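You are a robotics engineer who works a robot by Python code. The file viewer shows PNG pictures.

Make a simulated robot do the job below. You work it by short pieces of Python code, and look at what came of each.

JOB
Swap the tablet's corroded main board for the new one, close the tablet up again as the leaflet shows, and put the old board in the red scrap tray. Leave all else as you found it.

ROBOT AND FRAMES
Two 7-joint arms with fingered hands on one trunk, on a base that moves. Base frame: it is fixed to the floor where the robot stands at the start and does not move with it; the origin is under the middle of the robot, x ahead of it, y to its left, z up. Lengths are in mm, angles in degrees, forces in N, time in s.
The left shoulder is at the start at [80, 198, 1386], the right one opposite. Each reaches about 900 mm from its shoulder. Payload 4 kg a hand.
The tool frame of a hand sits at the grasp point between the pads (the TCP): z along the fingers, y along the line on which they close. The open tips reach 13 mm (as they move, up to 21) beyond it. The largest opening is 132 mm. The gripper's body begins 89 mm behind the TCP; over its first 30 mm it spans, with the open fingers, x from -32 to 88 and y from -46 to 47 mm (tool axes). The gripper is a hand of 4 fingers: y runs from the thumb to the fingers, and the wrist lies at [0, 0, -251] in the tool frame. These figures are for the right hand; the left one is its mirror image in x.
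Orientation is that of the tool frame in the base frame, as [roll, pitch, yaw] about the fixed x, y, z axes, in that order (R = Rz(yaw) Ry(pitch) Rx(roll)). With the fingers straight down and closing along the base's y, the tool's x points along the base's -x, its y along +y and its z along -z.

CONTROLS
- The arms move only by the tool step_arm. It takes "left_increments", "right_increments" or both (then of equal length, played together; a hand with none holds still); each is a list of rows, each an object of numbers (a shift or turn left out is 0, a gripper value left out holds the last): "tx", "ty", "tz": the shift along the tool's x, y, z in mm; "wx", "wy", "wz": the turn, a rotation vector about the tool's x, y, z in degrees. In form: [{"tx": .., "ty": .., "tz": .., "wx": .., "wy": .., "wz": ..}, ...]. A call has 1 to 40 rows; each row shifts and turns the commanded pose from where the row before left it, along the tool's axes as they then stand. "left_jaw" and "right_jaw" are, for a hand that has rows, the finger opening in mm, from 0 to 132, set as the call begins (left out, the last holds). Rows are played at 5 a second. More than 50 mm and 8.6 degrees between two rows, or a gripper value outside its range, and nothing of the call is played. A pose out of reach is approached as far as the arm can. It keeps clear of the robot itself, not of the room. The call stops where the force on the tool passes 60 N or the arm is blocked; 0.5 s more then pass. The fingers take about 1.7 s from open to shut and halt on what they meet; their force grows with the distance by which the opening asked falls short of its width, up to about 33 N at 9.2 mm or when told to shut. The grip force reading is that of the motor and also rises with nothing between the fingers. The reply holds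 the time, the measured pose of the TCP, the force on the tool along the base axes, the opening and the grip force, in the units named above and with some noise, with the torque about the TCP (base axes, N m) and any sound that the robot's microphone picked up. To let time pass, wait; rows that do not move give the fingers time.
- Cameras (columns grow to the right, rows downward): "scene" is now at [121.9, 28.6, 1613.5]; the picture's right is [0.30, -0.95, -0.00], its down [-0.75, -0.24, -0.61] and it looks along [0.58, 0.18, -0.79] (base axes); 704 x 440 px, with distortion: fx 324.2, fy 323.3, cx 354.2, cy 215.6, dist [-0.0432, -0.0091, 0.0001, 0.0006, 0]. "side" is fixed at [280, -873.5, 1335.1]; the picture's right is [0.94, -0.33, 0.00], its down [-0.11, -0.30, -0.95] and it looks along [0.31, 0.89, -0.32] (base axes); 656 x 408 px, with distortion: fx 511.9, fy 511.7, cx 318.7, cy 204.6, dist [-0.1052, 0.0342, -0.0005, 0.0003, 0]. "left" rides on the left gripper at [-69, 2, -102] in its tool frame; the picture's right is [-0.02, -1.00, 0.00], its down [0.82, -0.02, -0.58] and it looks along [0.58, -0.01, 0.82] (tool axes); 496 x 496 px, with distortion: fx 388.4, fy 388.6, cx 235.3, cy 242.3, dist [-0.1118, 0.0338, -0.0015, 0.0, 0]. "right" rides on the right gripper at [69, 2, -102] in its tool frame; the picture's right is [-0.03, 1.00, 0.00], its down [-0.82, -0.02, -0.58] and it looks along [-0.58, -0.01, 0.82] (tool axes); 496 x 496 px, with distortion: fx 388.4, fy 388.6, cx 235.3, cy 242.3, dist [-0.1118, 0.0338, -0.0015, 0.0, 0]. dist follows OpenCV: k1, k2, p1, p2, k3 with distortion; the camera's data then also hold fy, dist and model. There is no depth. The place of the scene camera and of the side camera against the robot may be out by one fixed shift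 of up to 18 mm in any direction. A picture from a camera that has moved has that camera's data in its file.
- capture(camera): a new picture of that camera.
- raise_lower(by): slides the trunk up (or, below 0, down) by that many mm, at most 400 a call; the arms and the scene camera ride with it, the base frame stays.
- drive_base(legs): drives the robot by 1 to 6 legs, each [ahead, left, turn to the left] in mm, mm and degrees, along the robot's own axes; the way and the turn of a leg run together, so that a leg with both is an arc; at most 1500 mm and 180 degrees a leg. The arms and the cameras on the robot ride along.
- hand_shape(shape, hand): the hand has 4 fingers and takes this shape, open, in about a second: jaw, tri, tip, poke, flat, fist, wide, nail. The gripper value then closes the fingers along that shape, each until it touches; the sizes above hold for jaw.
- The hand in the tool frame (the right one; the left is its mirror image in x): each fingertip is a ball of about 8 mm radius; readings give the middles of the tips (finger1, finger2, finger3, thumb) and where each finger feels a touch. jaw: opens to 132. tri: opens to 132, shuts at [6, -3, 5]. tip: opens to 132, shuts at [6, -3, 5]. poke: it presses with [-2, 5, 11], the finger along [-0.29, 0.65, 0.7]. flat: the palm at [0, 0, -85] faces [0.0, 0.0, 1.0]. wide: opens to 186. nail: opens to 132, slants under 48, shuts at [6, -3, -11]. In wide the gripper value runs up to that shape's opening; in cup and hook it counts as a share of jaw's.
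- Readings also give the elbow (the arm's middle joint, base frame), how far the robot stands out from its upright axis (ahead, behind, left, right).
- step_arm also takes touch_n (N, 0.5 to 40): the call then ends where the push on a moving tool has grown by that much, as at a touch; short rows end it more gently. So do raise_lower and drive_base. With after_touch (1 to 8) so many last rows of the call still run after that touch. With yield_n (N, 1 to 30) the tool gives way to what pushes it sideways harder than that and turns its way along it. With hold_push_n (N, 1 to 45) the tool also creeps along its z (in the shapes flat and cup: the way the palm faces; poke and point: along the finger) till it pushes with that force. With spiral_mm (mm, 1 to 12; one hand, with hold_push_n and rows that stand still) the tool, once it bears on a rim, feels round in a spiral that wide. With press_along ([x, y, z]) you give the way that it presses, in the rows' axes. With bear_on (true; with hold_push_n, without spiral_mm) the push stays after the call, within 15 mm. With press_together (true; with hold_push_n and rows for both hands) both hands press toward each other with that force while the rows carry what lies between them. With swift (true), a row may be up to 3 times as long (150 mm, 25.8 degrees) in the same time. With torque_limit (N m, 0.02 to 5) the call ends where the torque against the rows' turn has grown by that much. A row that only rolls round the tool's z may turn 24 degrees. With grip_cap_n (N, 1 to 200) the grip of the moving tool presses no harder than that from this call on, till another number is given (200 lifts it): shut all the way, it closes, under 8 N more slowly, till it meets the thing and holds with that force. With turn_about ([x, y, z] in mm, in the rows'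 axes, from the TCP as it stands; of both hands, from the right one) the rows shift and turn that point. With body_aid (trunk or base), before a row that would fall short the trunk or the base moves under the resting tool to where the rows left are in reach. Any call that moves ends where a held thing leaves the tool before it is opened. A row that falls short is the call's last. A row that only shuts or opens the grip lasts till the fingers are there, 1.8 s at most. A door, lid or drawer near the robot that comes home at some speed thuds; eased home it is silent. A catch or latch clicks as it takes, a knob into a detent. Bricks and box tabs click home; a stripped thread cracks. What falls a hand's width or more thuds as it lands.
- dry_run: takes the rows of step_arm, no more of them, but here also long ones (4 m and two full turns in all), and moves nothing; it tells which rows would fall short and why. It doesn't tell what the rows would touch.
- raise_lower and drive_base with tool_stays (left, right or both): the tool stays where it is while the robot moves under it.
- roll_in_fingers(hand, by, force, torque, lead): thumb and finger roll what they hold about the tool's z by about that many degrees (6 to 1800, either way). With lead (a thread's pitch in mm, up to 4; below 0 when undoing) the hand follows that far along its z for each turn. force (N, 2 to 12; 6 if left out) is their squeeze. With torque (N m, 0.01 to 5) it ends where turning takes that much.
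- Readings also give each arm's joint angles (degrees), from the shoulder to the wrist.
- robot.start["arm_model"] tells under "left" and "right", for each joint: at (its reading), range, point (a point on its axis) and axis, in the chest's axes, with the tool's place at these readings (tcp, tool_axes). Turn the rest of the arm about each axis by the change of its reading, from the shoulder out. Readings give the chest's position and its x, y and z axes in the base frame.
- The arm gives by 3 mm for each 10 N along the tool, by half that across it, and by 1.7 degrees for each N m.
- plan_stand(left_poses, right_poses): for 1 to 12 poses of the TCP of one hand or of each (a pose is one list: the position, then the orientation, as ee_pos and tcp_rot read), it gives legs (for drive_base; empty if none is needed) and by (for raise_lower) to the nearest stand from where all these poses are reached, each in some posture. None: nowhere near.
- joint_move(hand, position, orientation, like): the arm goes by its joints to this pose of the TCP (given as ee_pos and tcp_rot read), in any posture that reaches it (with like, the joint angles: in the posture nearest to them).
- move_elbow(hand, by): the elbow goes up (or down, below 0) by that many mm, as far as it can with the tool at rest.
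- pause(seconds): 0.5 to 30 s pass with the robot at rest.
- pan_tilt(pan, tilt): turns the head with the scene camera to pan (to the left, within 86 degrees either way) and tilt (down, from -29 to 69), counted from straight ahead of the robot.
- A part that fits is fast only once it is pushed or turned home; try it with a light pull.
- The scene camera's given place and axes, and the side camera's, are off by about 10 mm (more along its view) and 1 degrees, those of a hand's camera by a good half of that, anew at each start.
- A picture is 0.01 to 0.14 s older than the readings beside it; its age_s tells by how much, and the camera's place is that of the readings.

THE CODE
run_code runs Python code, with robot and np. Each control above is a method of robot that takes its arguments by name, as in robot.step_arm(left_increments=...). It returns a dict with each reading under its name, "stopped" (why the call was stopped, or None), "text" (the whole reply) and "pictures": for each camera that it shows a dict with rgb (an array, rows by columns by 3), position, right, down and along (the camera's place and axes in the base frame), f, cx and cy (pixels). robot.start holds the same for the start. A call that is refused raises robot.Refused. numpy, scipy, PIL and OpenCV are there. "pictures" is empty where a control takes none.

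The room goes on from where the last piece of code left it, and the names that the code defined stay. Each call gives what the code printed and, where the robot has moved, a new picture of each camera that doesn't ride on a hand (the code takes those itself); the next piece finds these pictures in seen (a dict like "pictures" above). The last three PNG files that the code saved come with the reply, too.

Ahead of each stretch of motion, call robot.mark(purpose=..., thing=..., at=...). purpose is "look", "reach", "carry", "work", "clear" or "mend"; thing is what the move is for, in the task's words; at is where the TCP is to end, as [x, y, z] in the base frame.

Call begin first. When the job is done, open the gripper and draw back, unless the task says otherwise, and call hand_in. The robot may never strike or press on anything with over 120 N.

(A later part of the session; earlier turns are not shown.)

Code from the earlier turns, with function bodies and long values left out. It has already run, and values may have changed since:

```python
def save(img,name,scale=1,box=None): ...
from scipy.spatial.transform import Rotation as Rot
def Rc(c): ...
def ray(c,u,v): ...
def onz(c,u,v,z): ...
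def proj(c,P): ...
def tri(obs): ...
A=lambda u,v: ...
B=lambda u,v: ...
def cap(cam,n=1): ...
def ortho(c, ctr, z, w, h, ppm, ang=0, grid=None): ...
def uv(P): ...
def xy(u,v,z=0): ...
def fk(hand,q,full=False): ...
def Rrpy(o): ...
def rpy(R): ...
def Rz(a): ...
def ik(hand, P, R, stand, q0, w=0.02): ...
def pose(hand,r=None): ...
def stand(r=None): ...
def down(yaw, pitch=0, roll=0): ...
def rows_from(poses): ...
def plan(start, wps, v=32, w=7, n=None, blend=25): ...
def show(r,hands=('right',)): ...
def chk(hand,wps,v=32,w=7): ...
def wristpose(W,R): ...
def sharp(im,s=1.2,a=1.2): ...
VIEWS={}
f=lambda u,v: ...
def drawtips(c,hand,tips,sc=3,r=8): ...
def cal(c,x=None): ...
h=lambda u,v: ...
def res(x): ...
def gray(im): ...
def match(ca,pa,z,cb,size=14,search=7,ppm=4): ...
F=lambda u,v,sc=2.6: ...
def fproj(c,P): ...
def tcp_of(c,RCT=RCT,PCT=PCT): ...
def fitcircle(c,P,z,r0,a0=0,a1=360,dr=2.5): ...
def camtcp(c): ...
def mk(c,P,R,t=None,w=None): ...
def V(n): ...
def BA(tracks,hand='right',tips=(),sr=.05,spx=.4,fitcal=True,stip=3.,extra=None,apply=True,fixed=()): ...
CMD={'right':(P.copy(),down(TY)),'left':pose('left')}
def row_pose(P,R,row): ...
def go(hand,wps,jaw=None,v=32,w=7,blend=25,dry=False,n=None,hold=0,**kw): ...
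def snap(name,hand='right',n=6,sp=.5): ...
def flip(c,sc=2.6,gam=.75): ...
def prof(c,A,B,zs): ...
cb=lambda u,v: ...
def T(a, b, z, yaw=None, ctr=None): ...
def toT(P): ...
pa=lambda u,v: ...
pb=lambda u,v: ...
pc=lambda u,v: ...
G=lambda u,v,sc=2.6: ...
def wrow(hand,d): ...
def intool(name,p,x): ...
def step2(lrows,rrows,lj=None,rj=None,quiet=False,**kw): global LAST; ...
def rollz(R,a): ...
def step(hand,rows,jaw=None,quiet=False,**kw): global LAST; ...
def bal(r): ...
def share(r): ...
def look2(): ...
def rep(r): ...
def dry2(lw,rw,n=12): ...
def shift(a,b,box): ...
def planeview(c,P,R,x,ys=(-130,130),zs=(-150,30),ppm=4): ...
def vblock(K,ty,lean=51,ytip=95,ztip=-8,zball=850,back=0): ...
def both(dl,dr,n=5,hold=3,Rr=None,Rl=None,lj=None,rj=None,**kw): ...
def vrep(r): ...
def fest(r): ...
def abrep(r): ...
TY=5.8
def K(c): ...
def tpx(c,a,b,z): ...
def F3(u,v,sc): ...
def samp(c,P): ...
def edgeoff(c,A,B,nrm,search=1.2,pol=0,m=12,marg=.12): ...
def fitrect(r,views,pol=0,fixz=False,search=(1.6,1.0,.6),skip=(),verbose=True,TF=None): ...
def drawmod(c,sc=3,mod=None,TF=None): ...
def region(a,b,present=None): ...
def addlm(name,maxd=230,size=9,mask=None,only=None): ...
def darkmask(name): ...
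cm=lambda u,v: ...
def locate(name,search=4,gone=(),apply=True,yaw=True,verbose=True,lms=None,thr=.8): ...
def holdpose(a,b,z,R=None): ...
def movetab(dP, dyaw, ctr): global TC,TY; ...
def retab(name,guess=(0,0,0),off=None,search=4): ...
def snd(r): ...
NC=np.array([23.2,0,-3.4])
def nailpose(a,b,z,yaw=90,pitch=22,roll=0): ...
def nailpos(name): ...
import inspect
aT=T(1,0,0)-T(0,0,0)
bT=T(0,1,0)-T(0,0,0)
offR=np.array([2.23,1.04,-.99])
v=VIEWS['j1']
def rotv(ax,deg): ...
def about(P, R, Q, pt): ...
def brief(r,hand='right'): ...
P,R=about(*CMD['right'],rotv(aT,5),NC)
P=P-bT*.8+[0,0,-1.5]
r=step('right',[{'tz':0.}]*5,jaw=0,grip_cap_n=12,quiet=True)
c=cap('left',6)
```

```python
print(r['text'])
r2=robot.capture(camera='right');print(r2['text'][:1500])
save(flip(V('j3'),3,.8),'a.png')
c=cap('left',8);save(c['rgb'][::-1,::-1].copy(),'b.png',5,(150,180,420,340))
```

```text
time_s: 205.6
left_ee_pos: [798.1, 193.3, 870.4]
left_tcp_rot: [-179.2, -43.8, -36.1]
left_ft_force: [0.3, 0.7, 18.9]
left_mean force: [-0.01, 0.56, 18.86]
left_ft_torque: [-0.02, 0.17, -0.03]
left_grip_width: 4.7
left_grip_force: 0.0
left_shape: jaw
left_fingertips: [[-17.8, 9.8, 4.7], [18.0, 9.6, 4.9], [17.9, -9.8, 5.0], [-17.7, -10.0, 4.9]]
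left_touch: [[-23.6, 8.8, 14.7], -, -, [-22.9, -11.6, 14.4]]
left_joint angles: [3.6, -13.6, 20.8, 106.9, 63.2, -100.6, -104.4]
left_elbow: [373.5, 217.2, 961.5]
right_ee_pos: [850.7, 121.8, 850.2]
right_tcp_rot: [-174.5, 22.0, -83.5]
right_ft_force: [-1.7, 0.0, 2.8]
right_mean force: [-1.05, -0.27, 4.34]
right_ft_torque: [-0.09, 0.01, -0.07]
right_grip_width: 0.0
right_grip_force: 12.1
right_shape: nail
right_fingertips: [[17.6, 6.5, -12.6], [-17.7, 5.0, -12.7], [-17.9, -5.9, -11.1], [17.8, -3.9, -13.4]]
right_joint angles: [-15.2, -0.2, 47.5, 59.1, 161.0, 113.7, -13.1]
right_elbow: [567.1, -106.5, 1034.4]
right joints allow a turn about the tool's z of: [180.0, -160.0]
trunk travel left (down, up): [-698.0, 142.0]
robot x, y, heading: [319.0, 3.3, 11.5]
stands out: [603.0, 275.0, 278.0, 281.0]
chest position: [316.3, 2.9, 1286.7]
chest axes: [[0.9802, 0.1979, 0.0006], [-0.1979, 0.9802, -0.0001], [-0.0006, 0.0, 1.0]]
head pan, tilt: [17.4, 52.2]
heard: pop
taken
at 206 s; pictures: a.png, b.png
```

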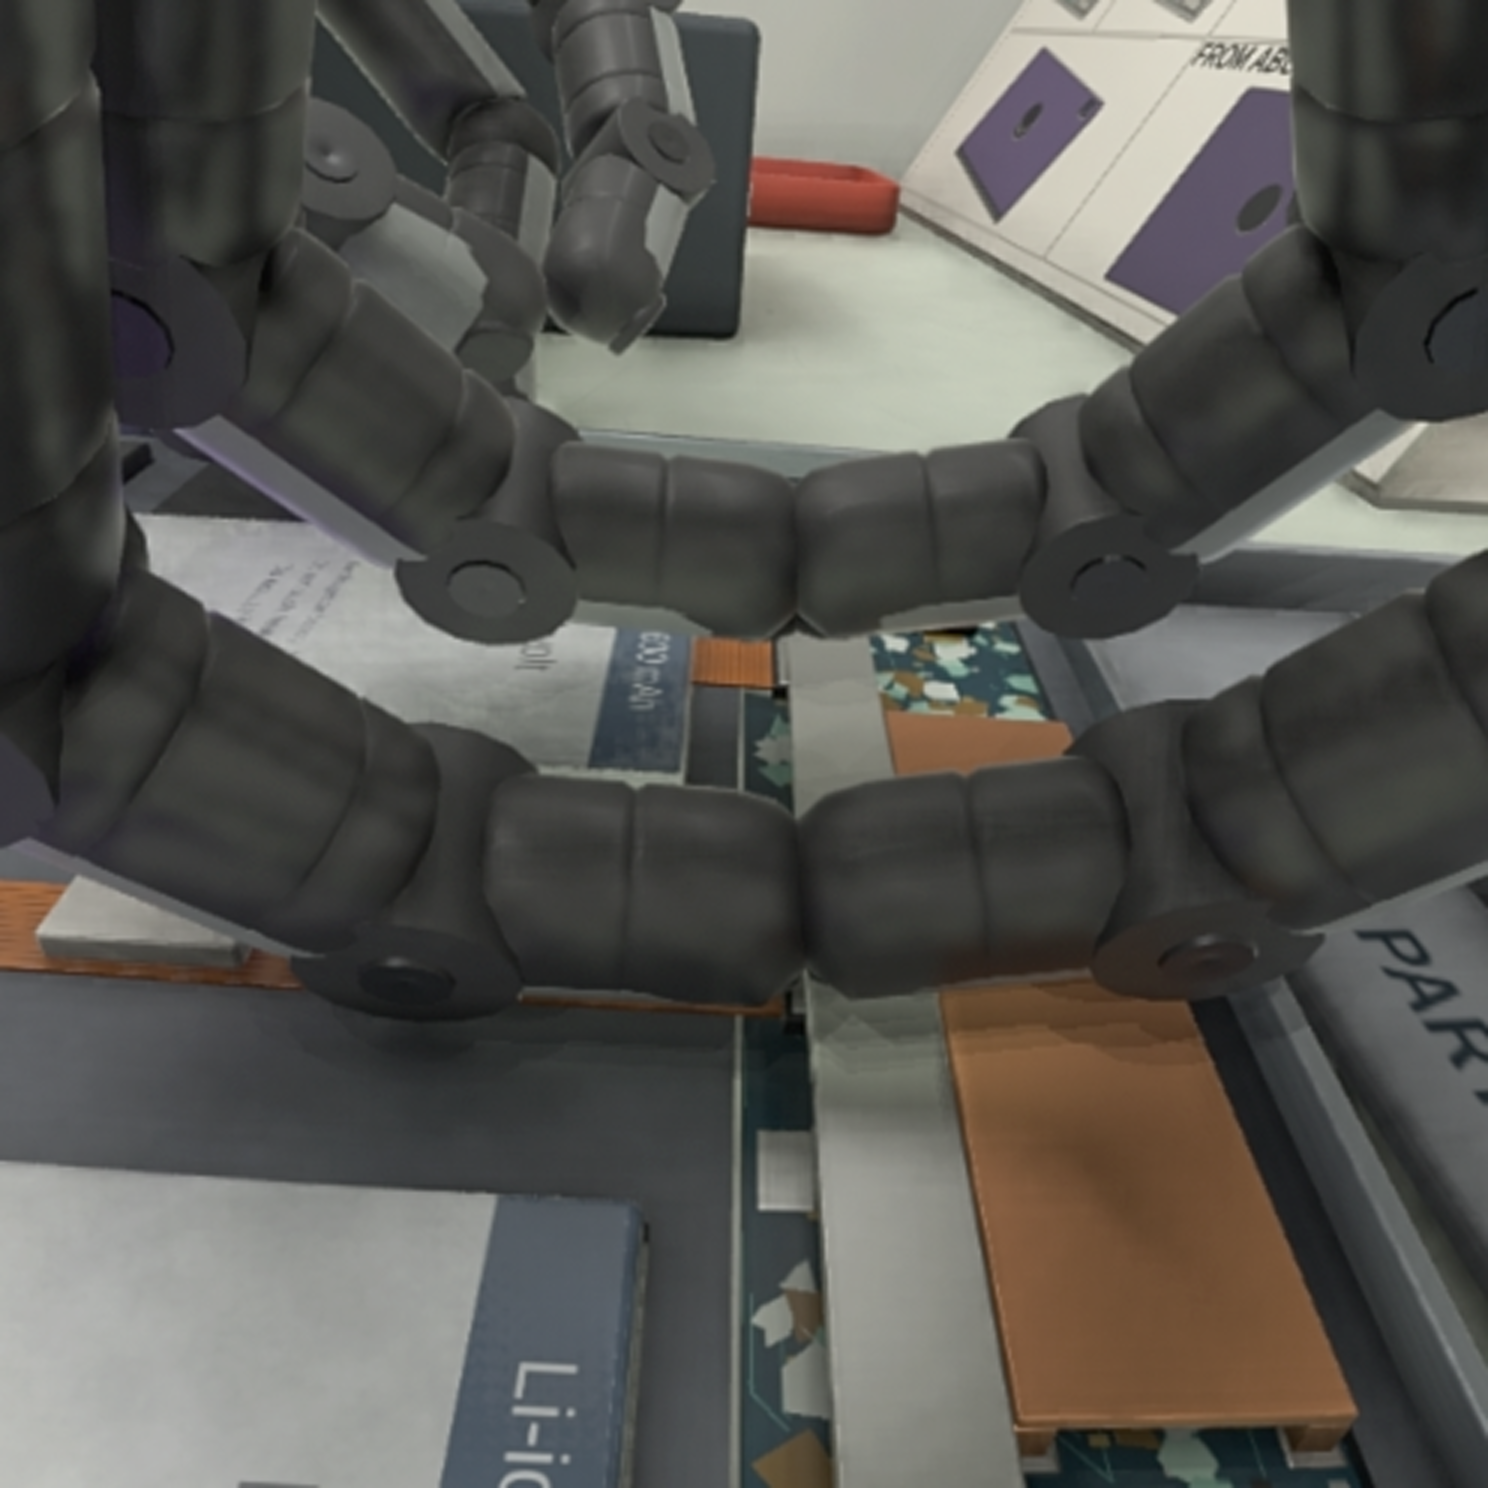

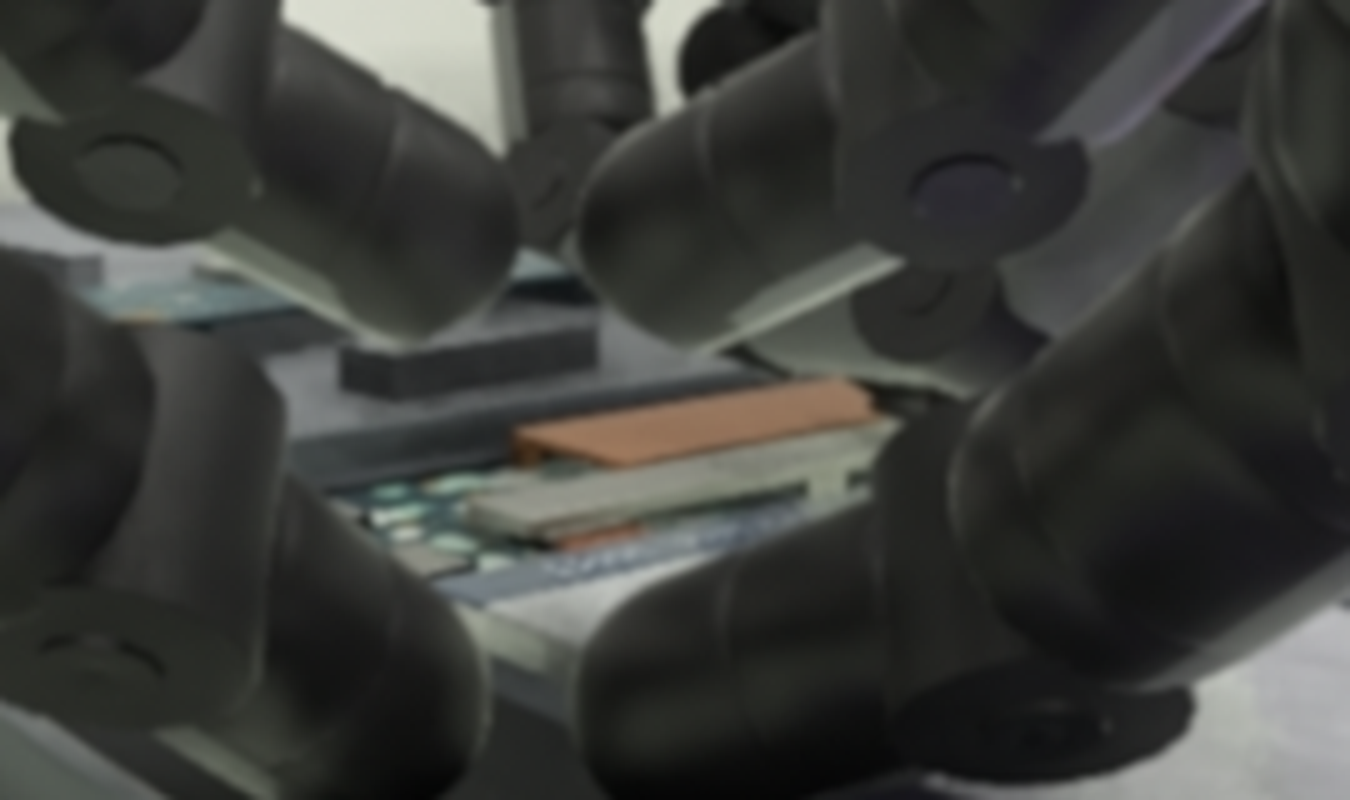

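```python
def toolpt(name,u,v,x,sc=3):
    # pixel of the flipped, scaled picture -> point on the plane x=const of the tool frame
    c=V(name);vv=VIEWS[name];uu=495-((u+.5)/sc-.5);w=495-((v+.5)/sc-.5)
    Q=onz(c,uu,w,800.);o=np.array(c['position']);d=Q-o
    o=vv['R'].T@(o-vv['P']);d=vv['R'].T@d;return o+d*(x-o[0])/d[0]
for x in(26,27,28):
    print(x,toolpt('j1',322,975,x),toolpt('j1',1290,965,x),'| far pair',toolpt('j1',413,582,x-36),toolpt('j1',1182,572,x-36))
    print(x,toolpt('j3',405,980,x),toolpt('j3',1205,958,x),'| far pair',toolpt('j3',486,586,x-36),toolpt('j3',1108,575,x-36))
print(VIEWS['j1']['tips'],VIEWS['j3']['tips'])
snap('j4','right',16)
save(flip(V('j4'),8,.8),'a.png',1,(1300,500,2100,1100))
save(flip(V('j4'),6,.8),'b.png',1,(900,800,2300,1400))
```

```text
26 [ 26.    33.74 -17.09] [ 26.   -34.03 -15.98] | far pair [-10.    32.94 -18.14] [-10.   -33.44 -18.34]
26 [ 26.    28.13 -16.22] [ 26.   -27.27 -17.57] | far pair [-10.    26.74 -17.45] [-10.   -26.95 -17.97]
27 [ 27.    32.83 -19.26] [ 27.   -32.93 -18.18] | far pair [ -9.    32.51 -19.17] [ -9.   -32.91 -19.37]
27 [ 27.    27.39 -18.42] [ 27.   -26.37 -19.73] | far pair [ -9.    26.4  -18.49] [ -9.   -26.52 -19.01]
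28 [ 28.    31.92 -21.43] [ 28.   -31.83 -20.38] | far pair [ -8.    32.08 -20.21] [ -8.   -32.39 -20.4 ]
28 [ 28.    26.65 -20.61] [ 28.   -25.47 -21.88] | far pair [ -8.    26.06 -19.54] [ -8.   -26.09 -20.04]
[[18.0, 12.1, -10.6], [-18.3, 11.8, -10.7], [-18.5, -11.4, -10.2], [17.0, -12.2, -11.0]] [[17.6, 6.5, -12.6], [-17.7, 5.0, -12.7], [-17.9, -5.9, -11.1], [17.8, -3.9, -13.4]]
at 206 s; pictures: a.png, b.png
```

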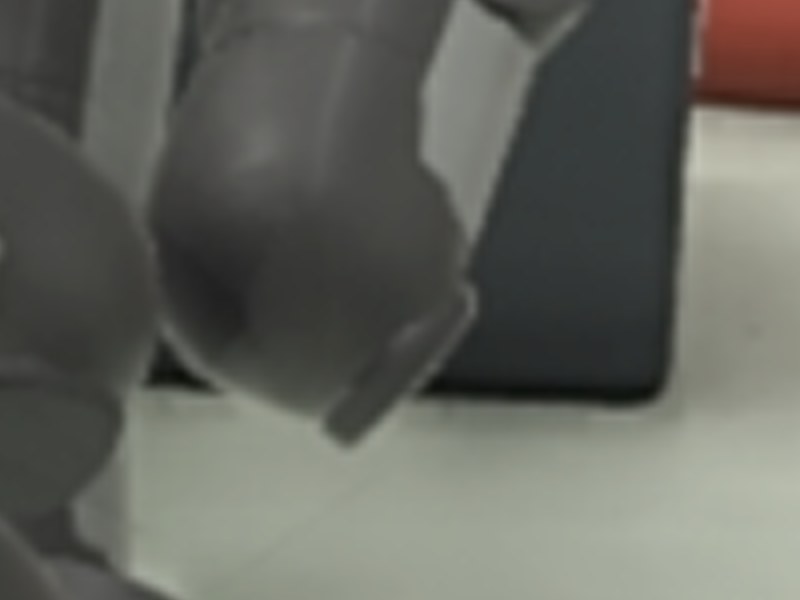

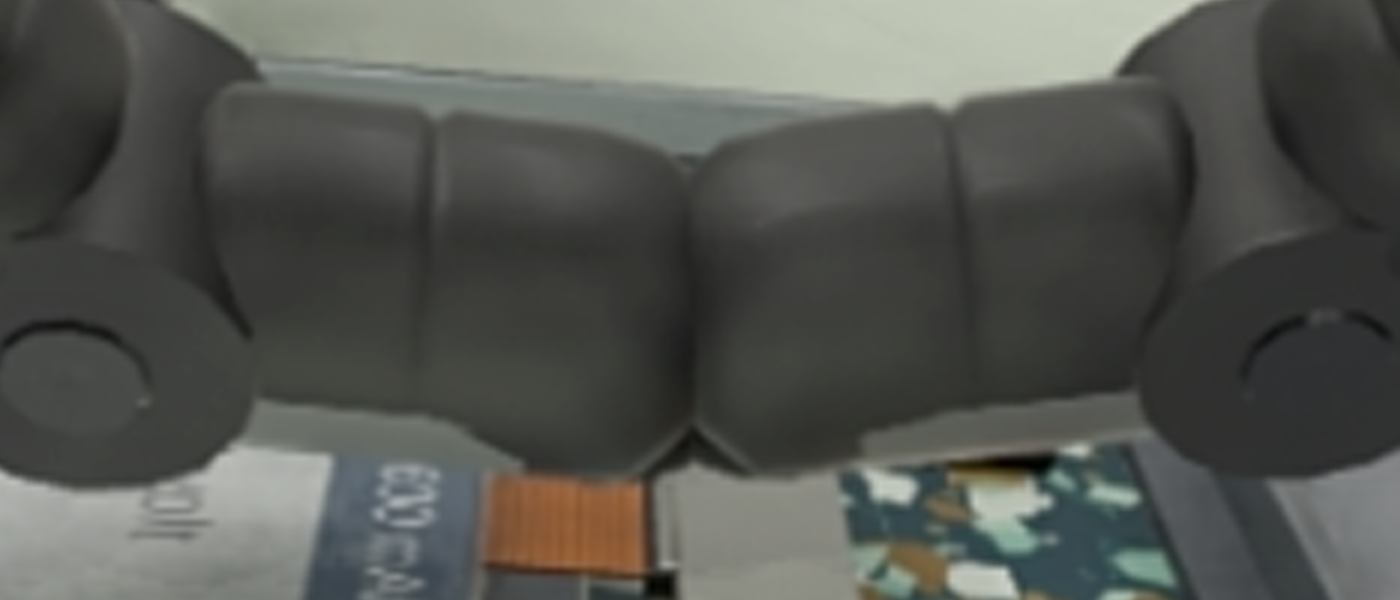

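```python
P,R=CMD['right'];P=P-bT*6
robot.mark(purpose='mend',thing='bracket',at=list(map(float,P)))
r=go('right',[(P,R)],n=5,hold=2,quiet=True);brief(r)
snap('j5','right',4);VIEWS['j5']['P']+=[2.3,1.1,.2];locate('j5',search=3,gone=('bracket',));locate('j5',search=2,gone=('bracket',));print(nailpos('j5'))
save(drawmod(V('j5'),3),'a.png',1)
```

```text
t 206.9 stopped in row 5 (right hand): the held thing left the tool; the commanded pose is now the measured one w 0.0 gf 12.2 F [0.7, -0.8, 0.2] Fo None 
  touch None 
  tips [[17.4, 5.0, -12.5], [-17.7, 5.0, -12.7], [-17.9, -5.9, -11.1], [17.5, -6.0, -12.8]]
  >> stopped in row 5 (right hand): the held thing left the tool; the commanded pose is now the measured one
locate j5 n 27 inl 17 med 0.60 TCP(T) [-20.01  39.59 850.58] vis-cmd [ 0.72 -0.02  0.25] dyaw 0.27 sd [0.03 0.09 0.08 0.04]
locate j5 n 27 inl 17 med 0.55 TCP(T) [-20.01  39.59 850.58] vis-cmd [ 0.72 -0.01  0.25] dyaw 0.26 sd [0.03 0.08 0.07 0.04]
[  2.78  40.17 845.08]
at 207 s; pictures: scene, side, a.png
```

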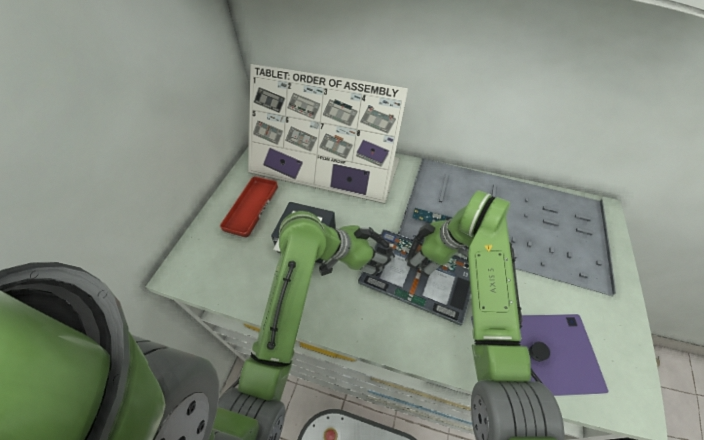

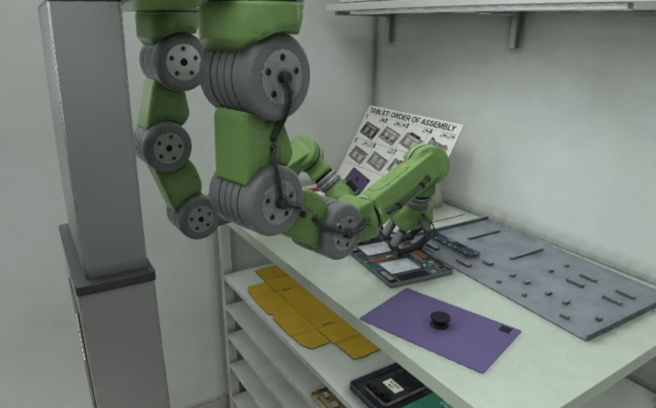

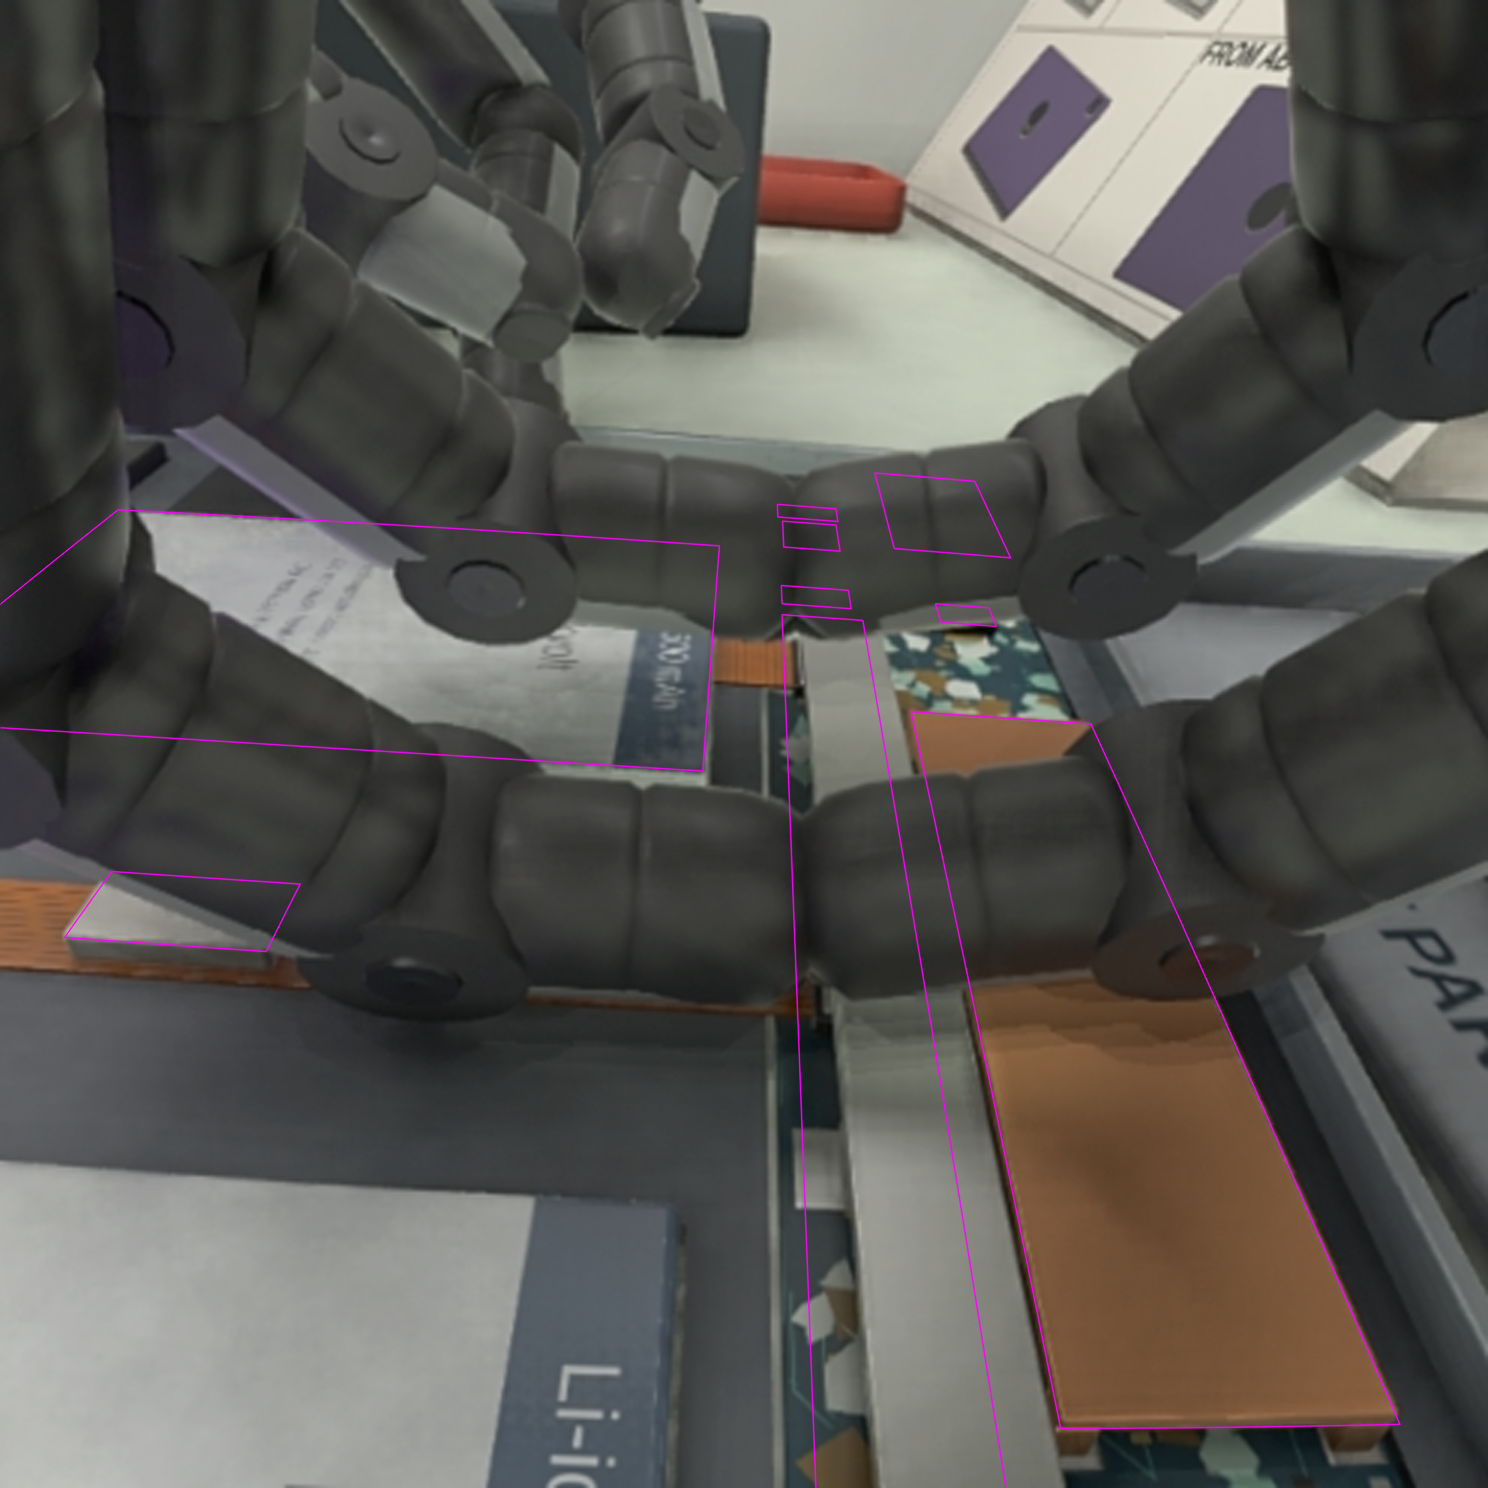

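```python
offR=np.array([2.23,1.04,-.7])
Rv=down(TY+90,22)
NJ=np.array([23.2,0,14.3])
Pt=T(3,58,860)-Rv@NJ-offR
robot.mark(purpose='reach',thing='copper plate',at=list(map(float,Pt)))
P,R=CMD['right']
r=go('right',[(P+[0,0,10],R),(Pt,Rv)],v=8,hold=1,blend=5,quiet=True);brief(r)
snap('j6','right',4);VIEWS['j6']['P']+=offR;locate('j6',search=4,gone=('bracket',));locate('j6',search=2,gone=('bracket',))
r=robot.hand_shape(shape='jaw',hand='right');LAST=r;brief(r)
snap('j7','right',8);VIEWS['j7']['P']+=offR;locate('j7',search=4,gone=('bracket',));locate('j7',search=2,gone=('bracket',))
save(drawmod(V('j7'),3),'a.png',1)
c=cap('left',8);save(c['rgb'][::-1,::-1].copy(),'b.png',5,(150,180,420,340))
```

```text
t 209.5 None w 0.0 gf 12.0 F [0.2, -0.4, 0.1] Fo None 
  touch None 
  tips [[17.4, 5.0, -12.5], [-17.7, 5.0, -12.7], [-17.9, -5.9, -11.1], [17.5, -6.0, -12.8]]
locate j6 n 52 inl 51 med 0.25 TCP(T) [-11.59  56.25 883.11] vis-cmd [ 0.61 -0.66  0.46] dyaw -0.07 sd [0.08 0.13 0.11 0.06]
locate j6 n 52 inl 51 med 0.25 TCP(T) [-11.58  56.25 883.11] vis-cmd [ 0.61 -0.66  0.46] dyaw -0.07 sd [0.08 0.13 0.11 0.06]
t 210.4 None w 124.7 gf 0.0 F [-0.7, -0.2, -0.5] Fo None 
  touch None 
  tips [[17.9, 68.1, 6.9], [-17.4, 70.6, 6.0], [-18.2, -72.1, 6.0], [17.4, -72.6, 5.5]]
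locate j7 n 105 inl 85 med 0.44 TCP(T) [-12.13  56.19 883.32] vis-cmd [ 0.51 -0.13  0.67] dyaw -0.10 sd [0.08 0.17 0.12 0.06]
locate j7 n 105 inl 85 med 0.45 TCP(T) [-12.12  56.19 883.32] vis-cmd [ 0.51 -0.13  0.67] dyaw -0.10 sd [0.08 0.17 0.12 0.06]
at 211 s; pictures: scene, side, a.png, b.png
```

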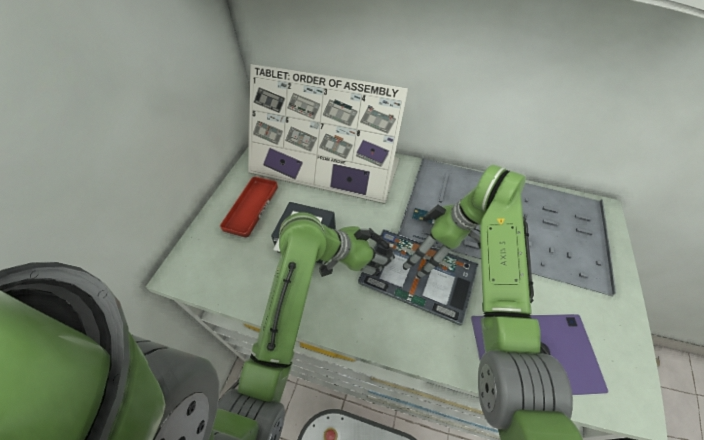

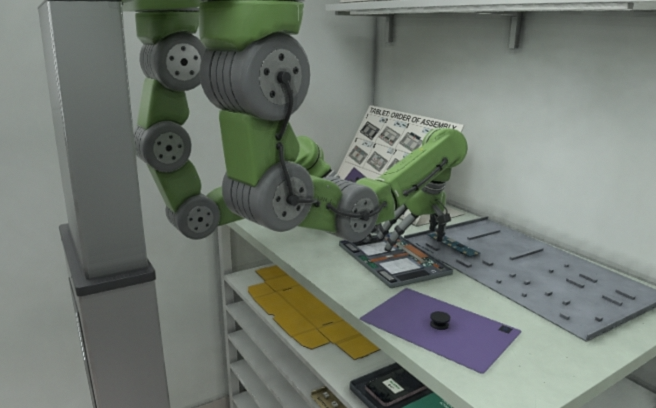

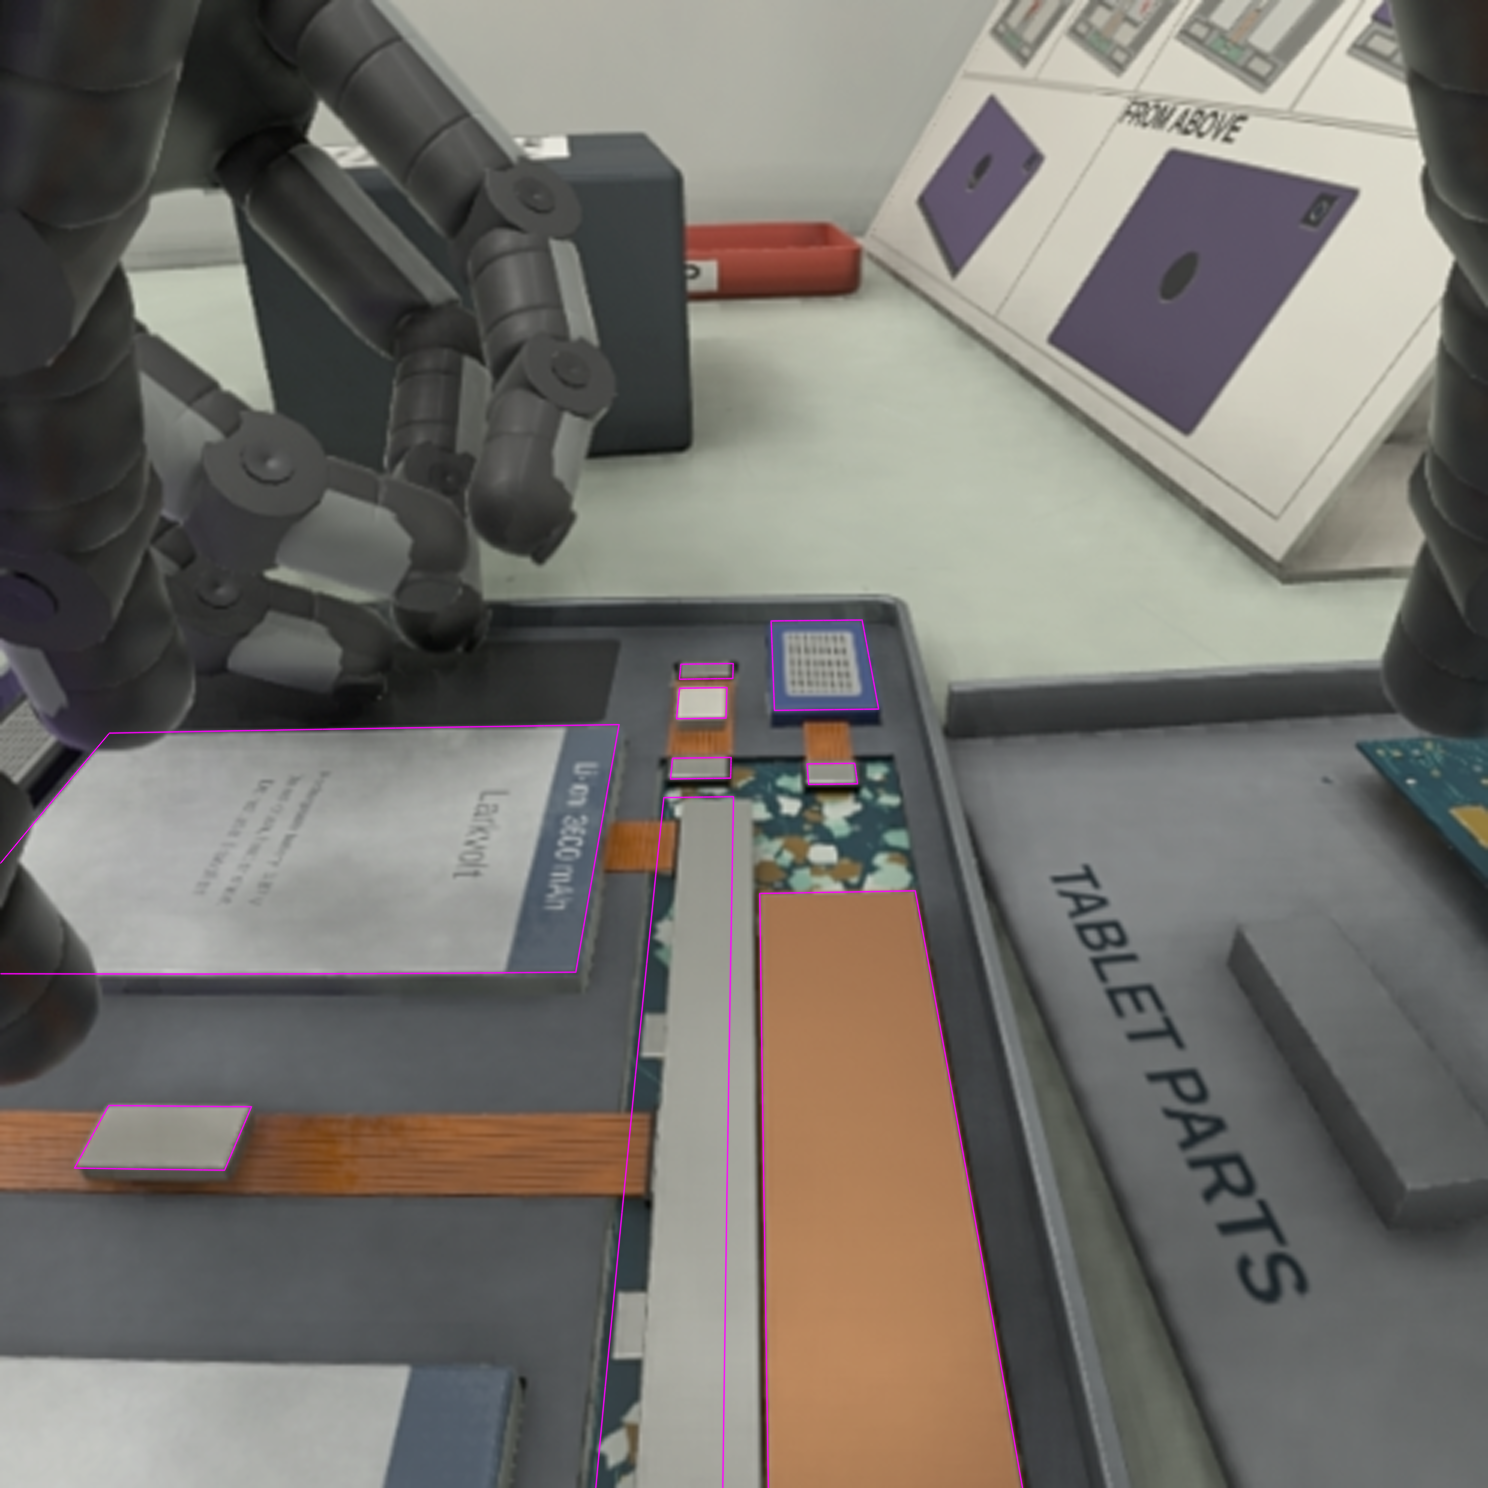

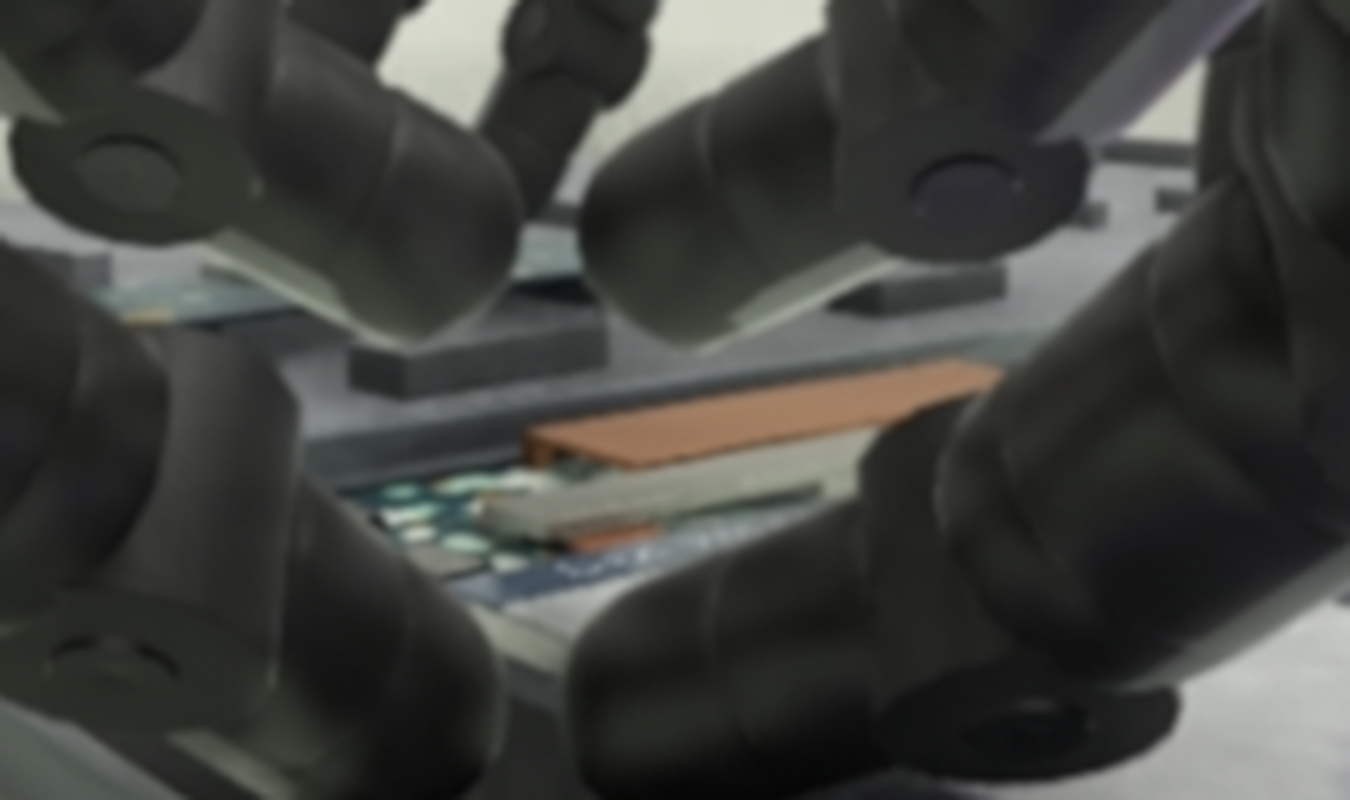

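```python
offR=np.array([.55,-.4,.55])
for pitch in(28,-28):
    R=down(TY,pitch);pt=np.array([23.2*np.sign(pitch),0,13.7])
    Pt=T(0,62.5,858)-R@pt-offR
    print(pitch,Pt);rows=rows_from(plan(CMD['right'],[(CMD['right'][0]+[0,0,20],down(TY+45,0)),(Pt,R)]))
    print(robot.dry_run(right_increments=rows)['text'])
```

```text
28 [886.62 106.42 880.44]
every row is in reach
right fingertips at the last pose, as now bent (base frame): [[867.0, 177.0, 867.0], [899.0, 180.0, 884.0], [910.0, 33.0, 884.0], [878.0, 31.0, 868.0]]
-28 [858.6  104.2  880.44]
every row is in reach
right fingertips at the last pose, as now bent (base frame): [[834.0, 175.0, 884.0], [865.0, 177.0, 867.0], [877.0, 31.0, 867.0], [846.0, 28.0, 885.0]]
at 211 s; pictures: scene, side
```

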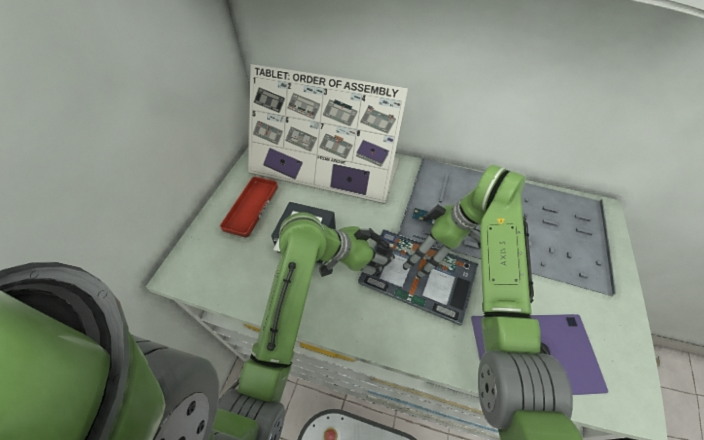

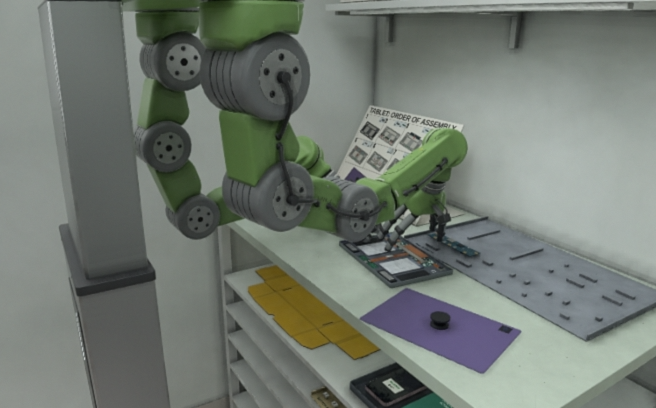

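```python
print('PIP far pair j3',toolpt('j3',128,335,-9.3),toolpt('j3',1468,335,-9.3))
print('PIP far pair j1',toolpt('j1',58,315,-9.3))
print('DIP j7',toolpt('j7',15,595,-9.3),VIEWS['j7']['tips'])
print([ (k,v['w']) for k,v in VIEWS.items() if v.get('hand')=='right' and 'w' in v])
print([ (k,v['w']) for k,v in VIEWS.items() if v.get('hand')=='left' and 'w' in v])
c=cap('left',8);save(c['rgb'][::-1,::-1].copy(),'b.png',3)
save(flip(V('cov_grip'),3,.8),'a.png')
```

```text
PIP far pair j3 [ -9.3   46.67 -44.12] [ -9.3  -47.45 -43.38]
PIP far pair j1 [ -9.3   50.89 -45.97]
DIP j7 [ -9.3   68.5  -18.67] [[17.9, 68.1, 6.9], [-17.4, 70.6, 6.0], [-18.2, -72.1, 6.0], [17.4, -72.6, 5.5]]
[('r5', 21.0), ('cov_grip', 14.7), ('r6', 14.0), ('r7', 11.0), ('r8', 45.8), ('r9', 45.8), ('r10', 10.7), ('r11', 11.0), ('r12', 8.7), ('r13', 9.6), ('r14', 9.5), ('r15', 9.2), ('r16', 9.3), ('r17', 8.8), ('cov_park', 8.8), ('i1', 132.1), ('i2', 132.1), ('i3', 31.1), ('i4', 11.4), ('i5', 11.4), ('i6', 8.4), ('i7', 8.5), ('i8', 9.3), ('br_grip', 0.2), ('i9', 0.2), ('i10', 7.2), ('j0', 7.2), ('j1', 8.6), ('j2', 8.7), ('j3', 0.0), ('j4', 0.0), ('j5', 0.0), ('j6', 0.0), ('j7', 124.7)]
[('l1', 178.6), ('l2', 169.3), ('l3', 149.7), ('l4', 99.0), ('l5', 99.0), ('l6', 174.5), ('l7', 131.5), ('l8', 185.5), ('l9', 185.4), ('l10', 184.8), ('l11', 184.8), ('l12', 184.8), ('l13', 109.4), ('l14', 30.0), ('l15', 4.4), ('l16', 3.7), ('l17', 5.0), ('l18', 4.1), ('l19', 2.7)]
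at 211 s; pictures: b.png, a.png
```

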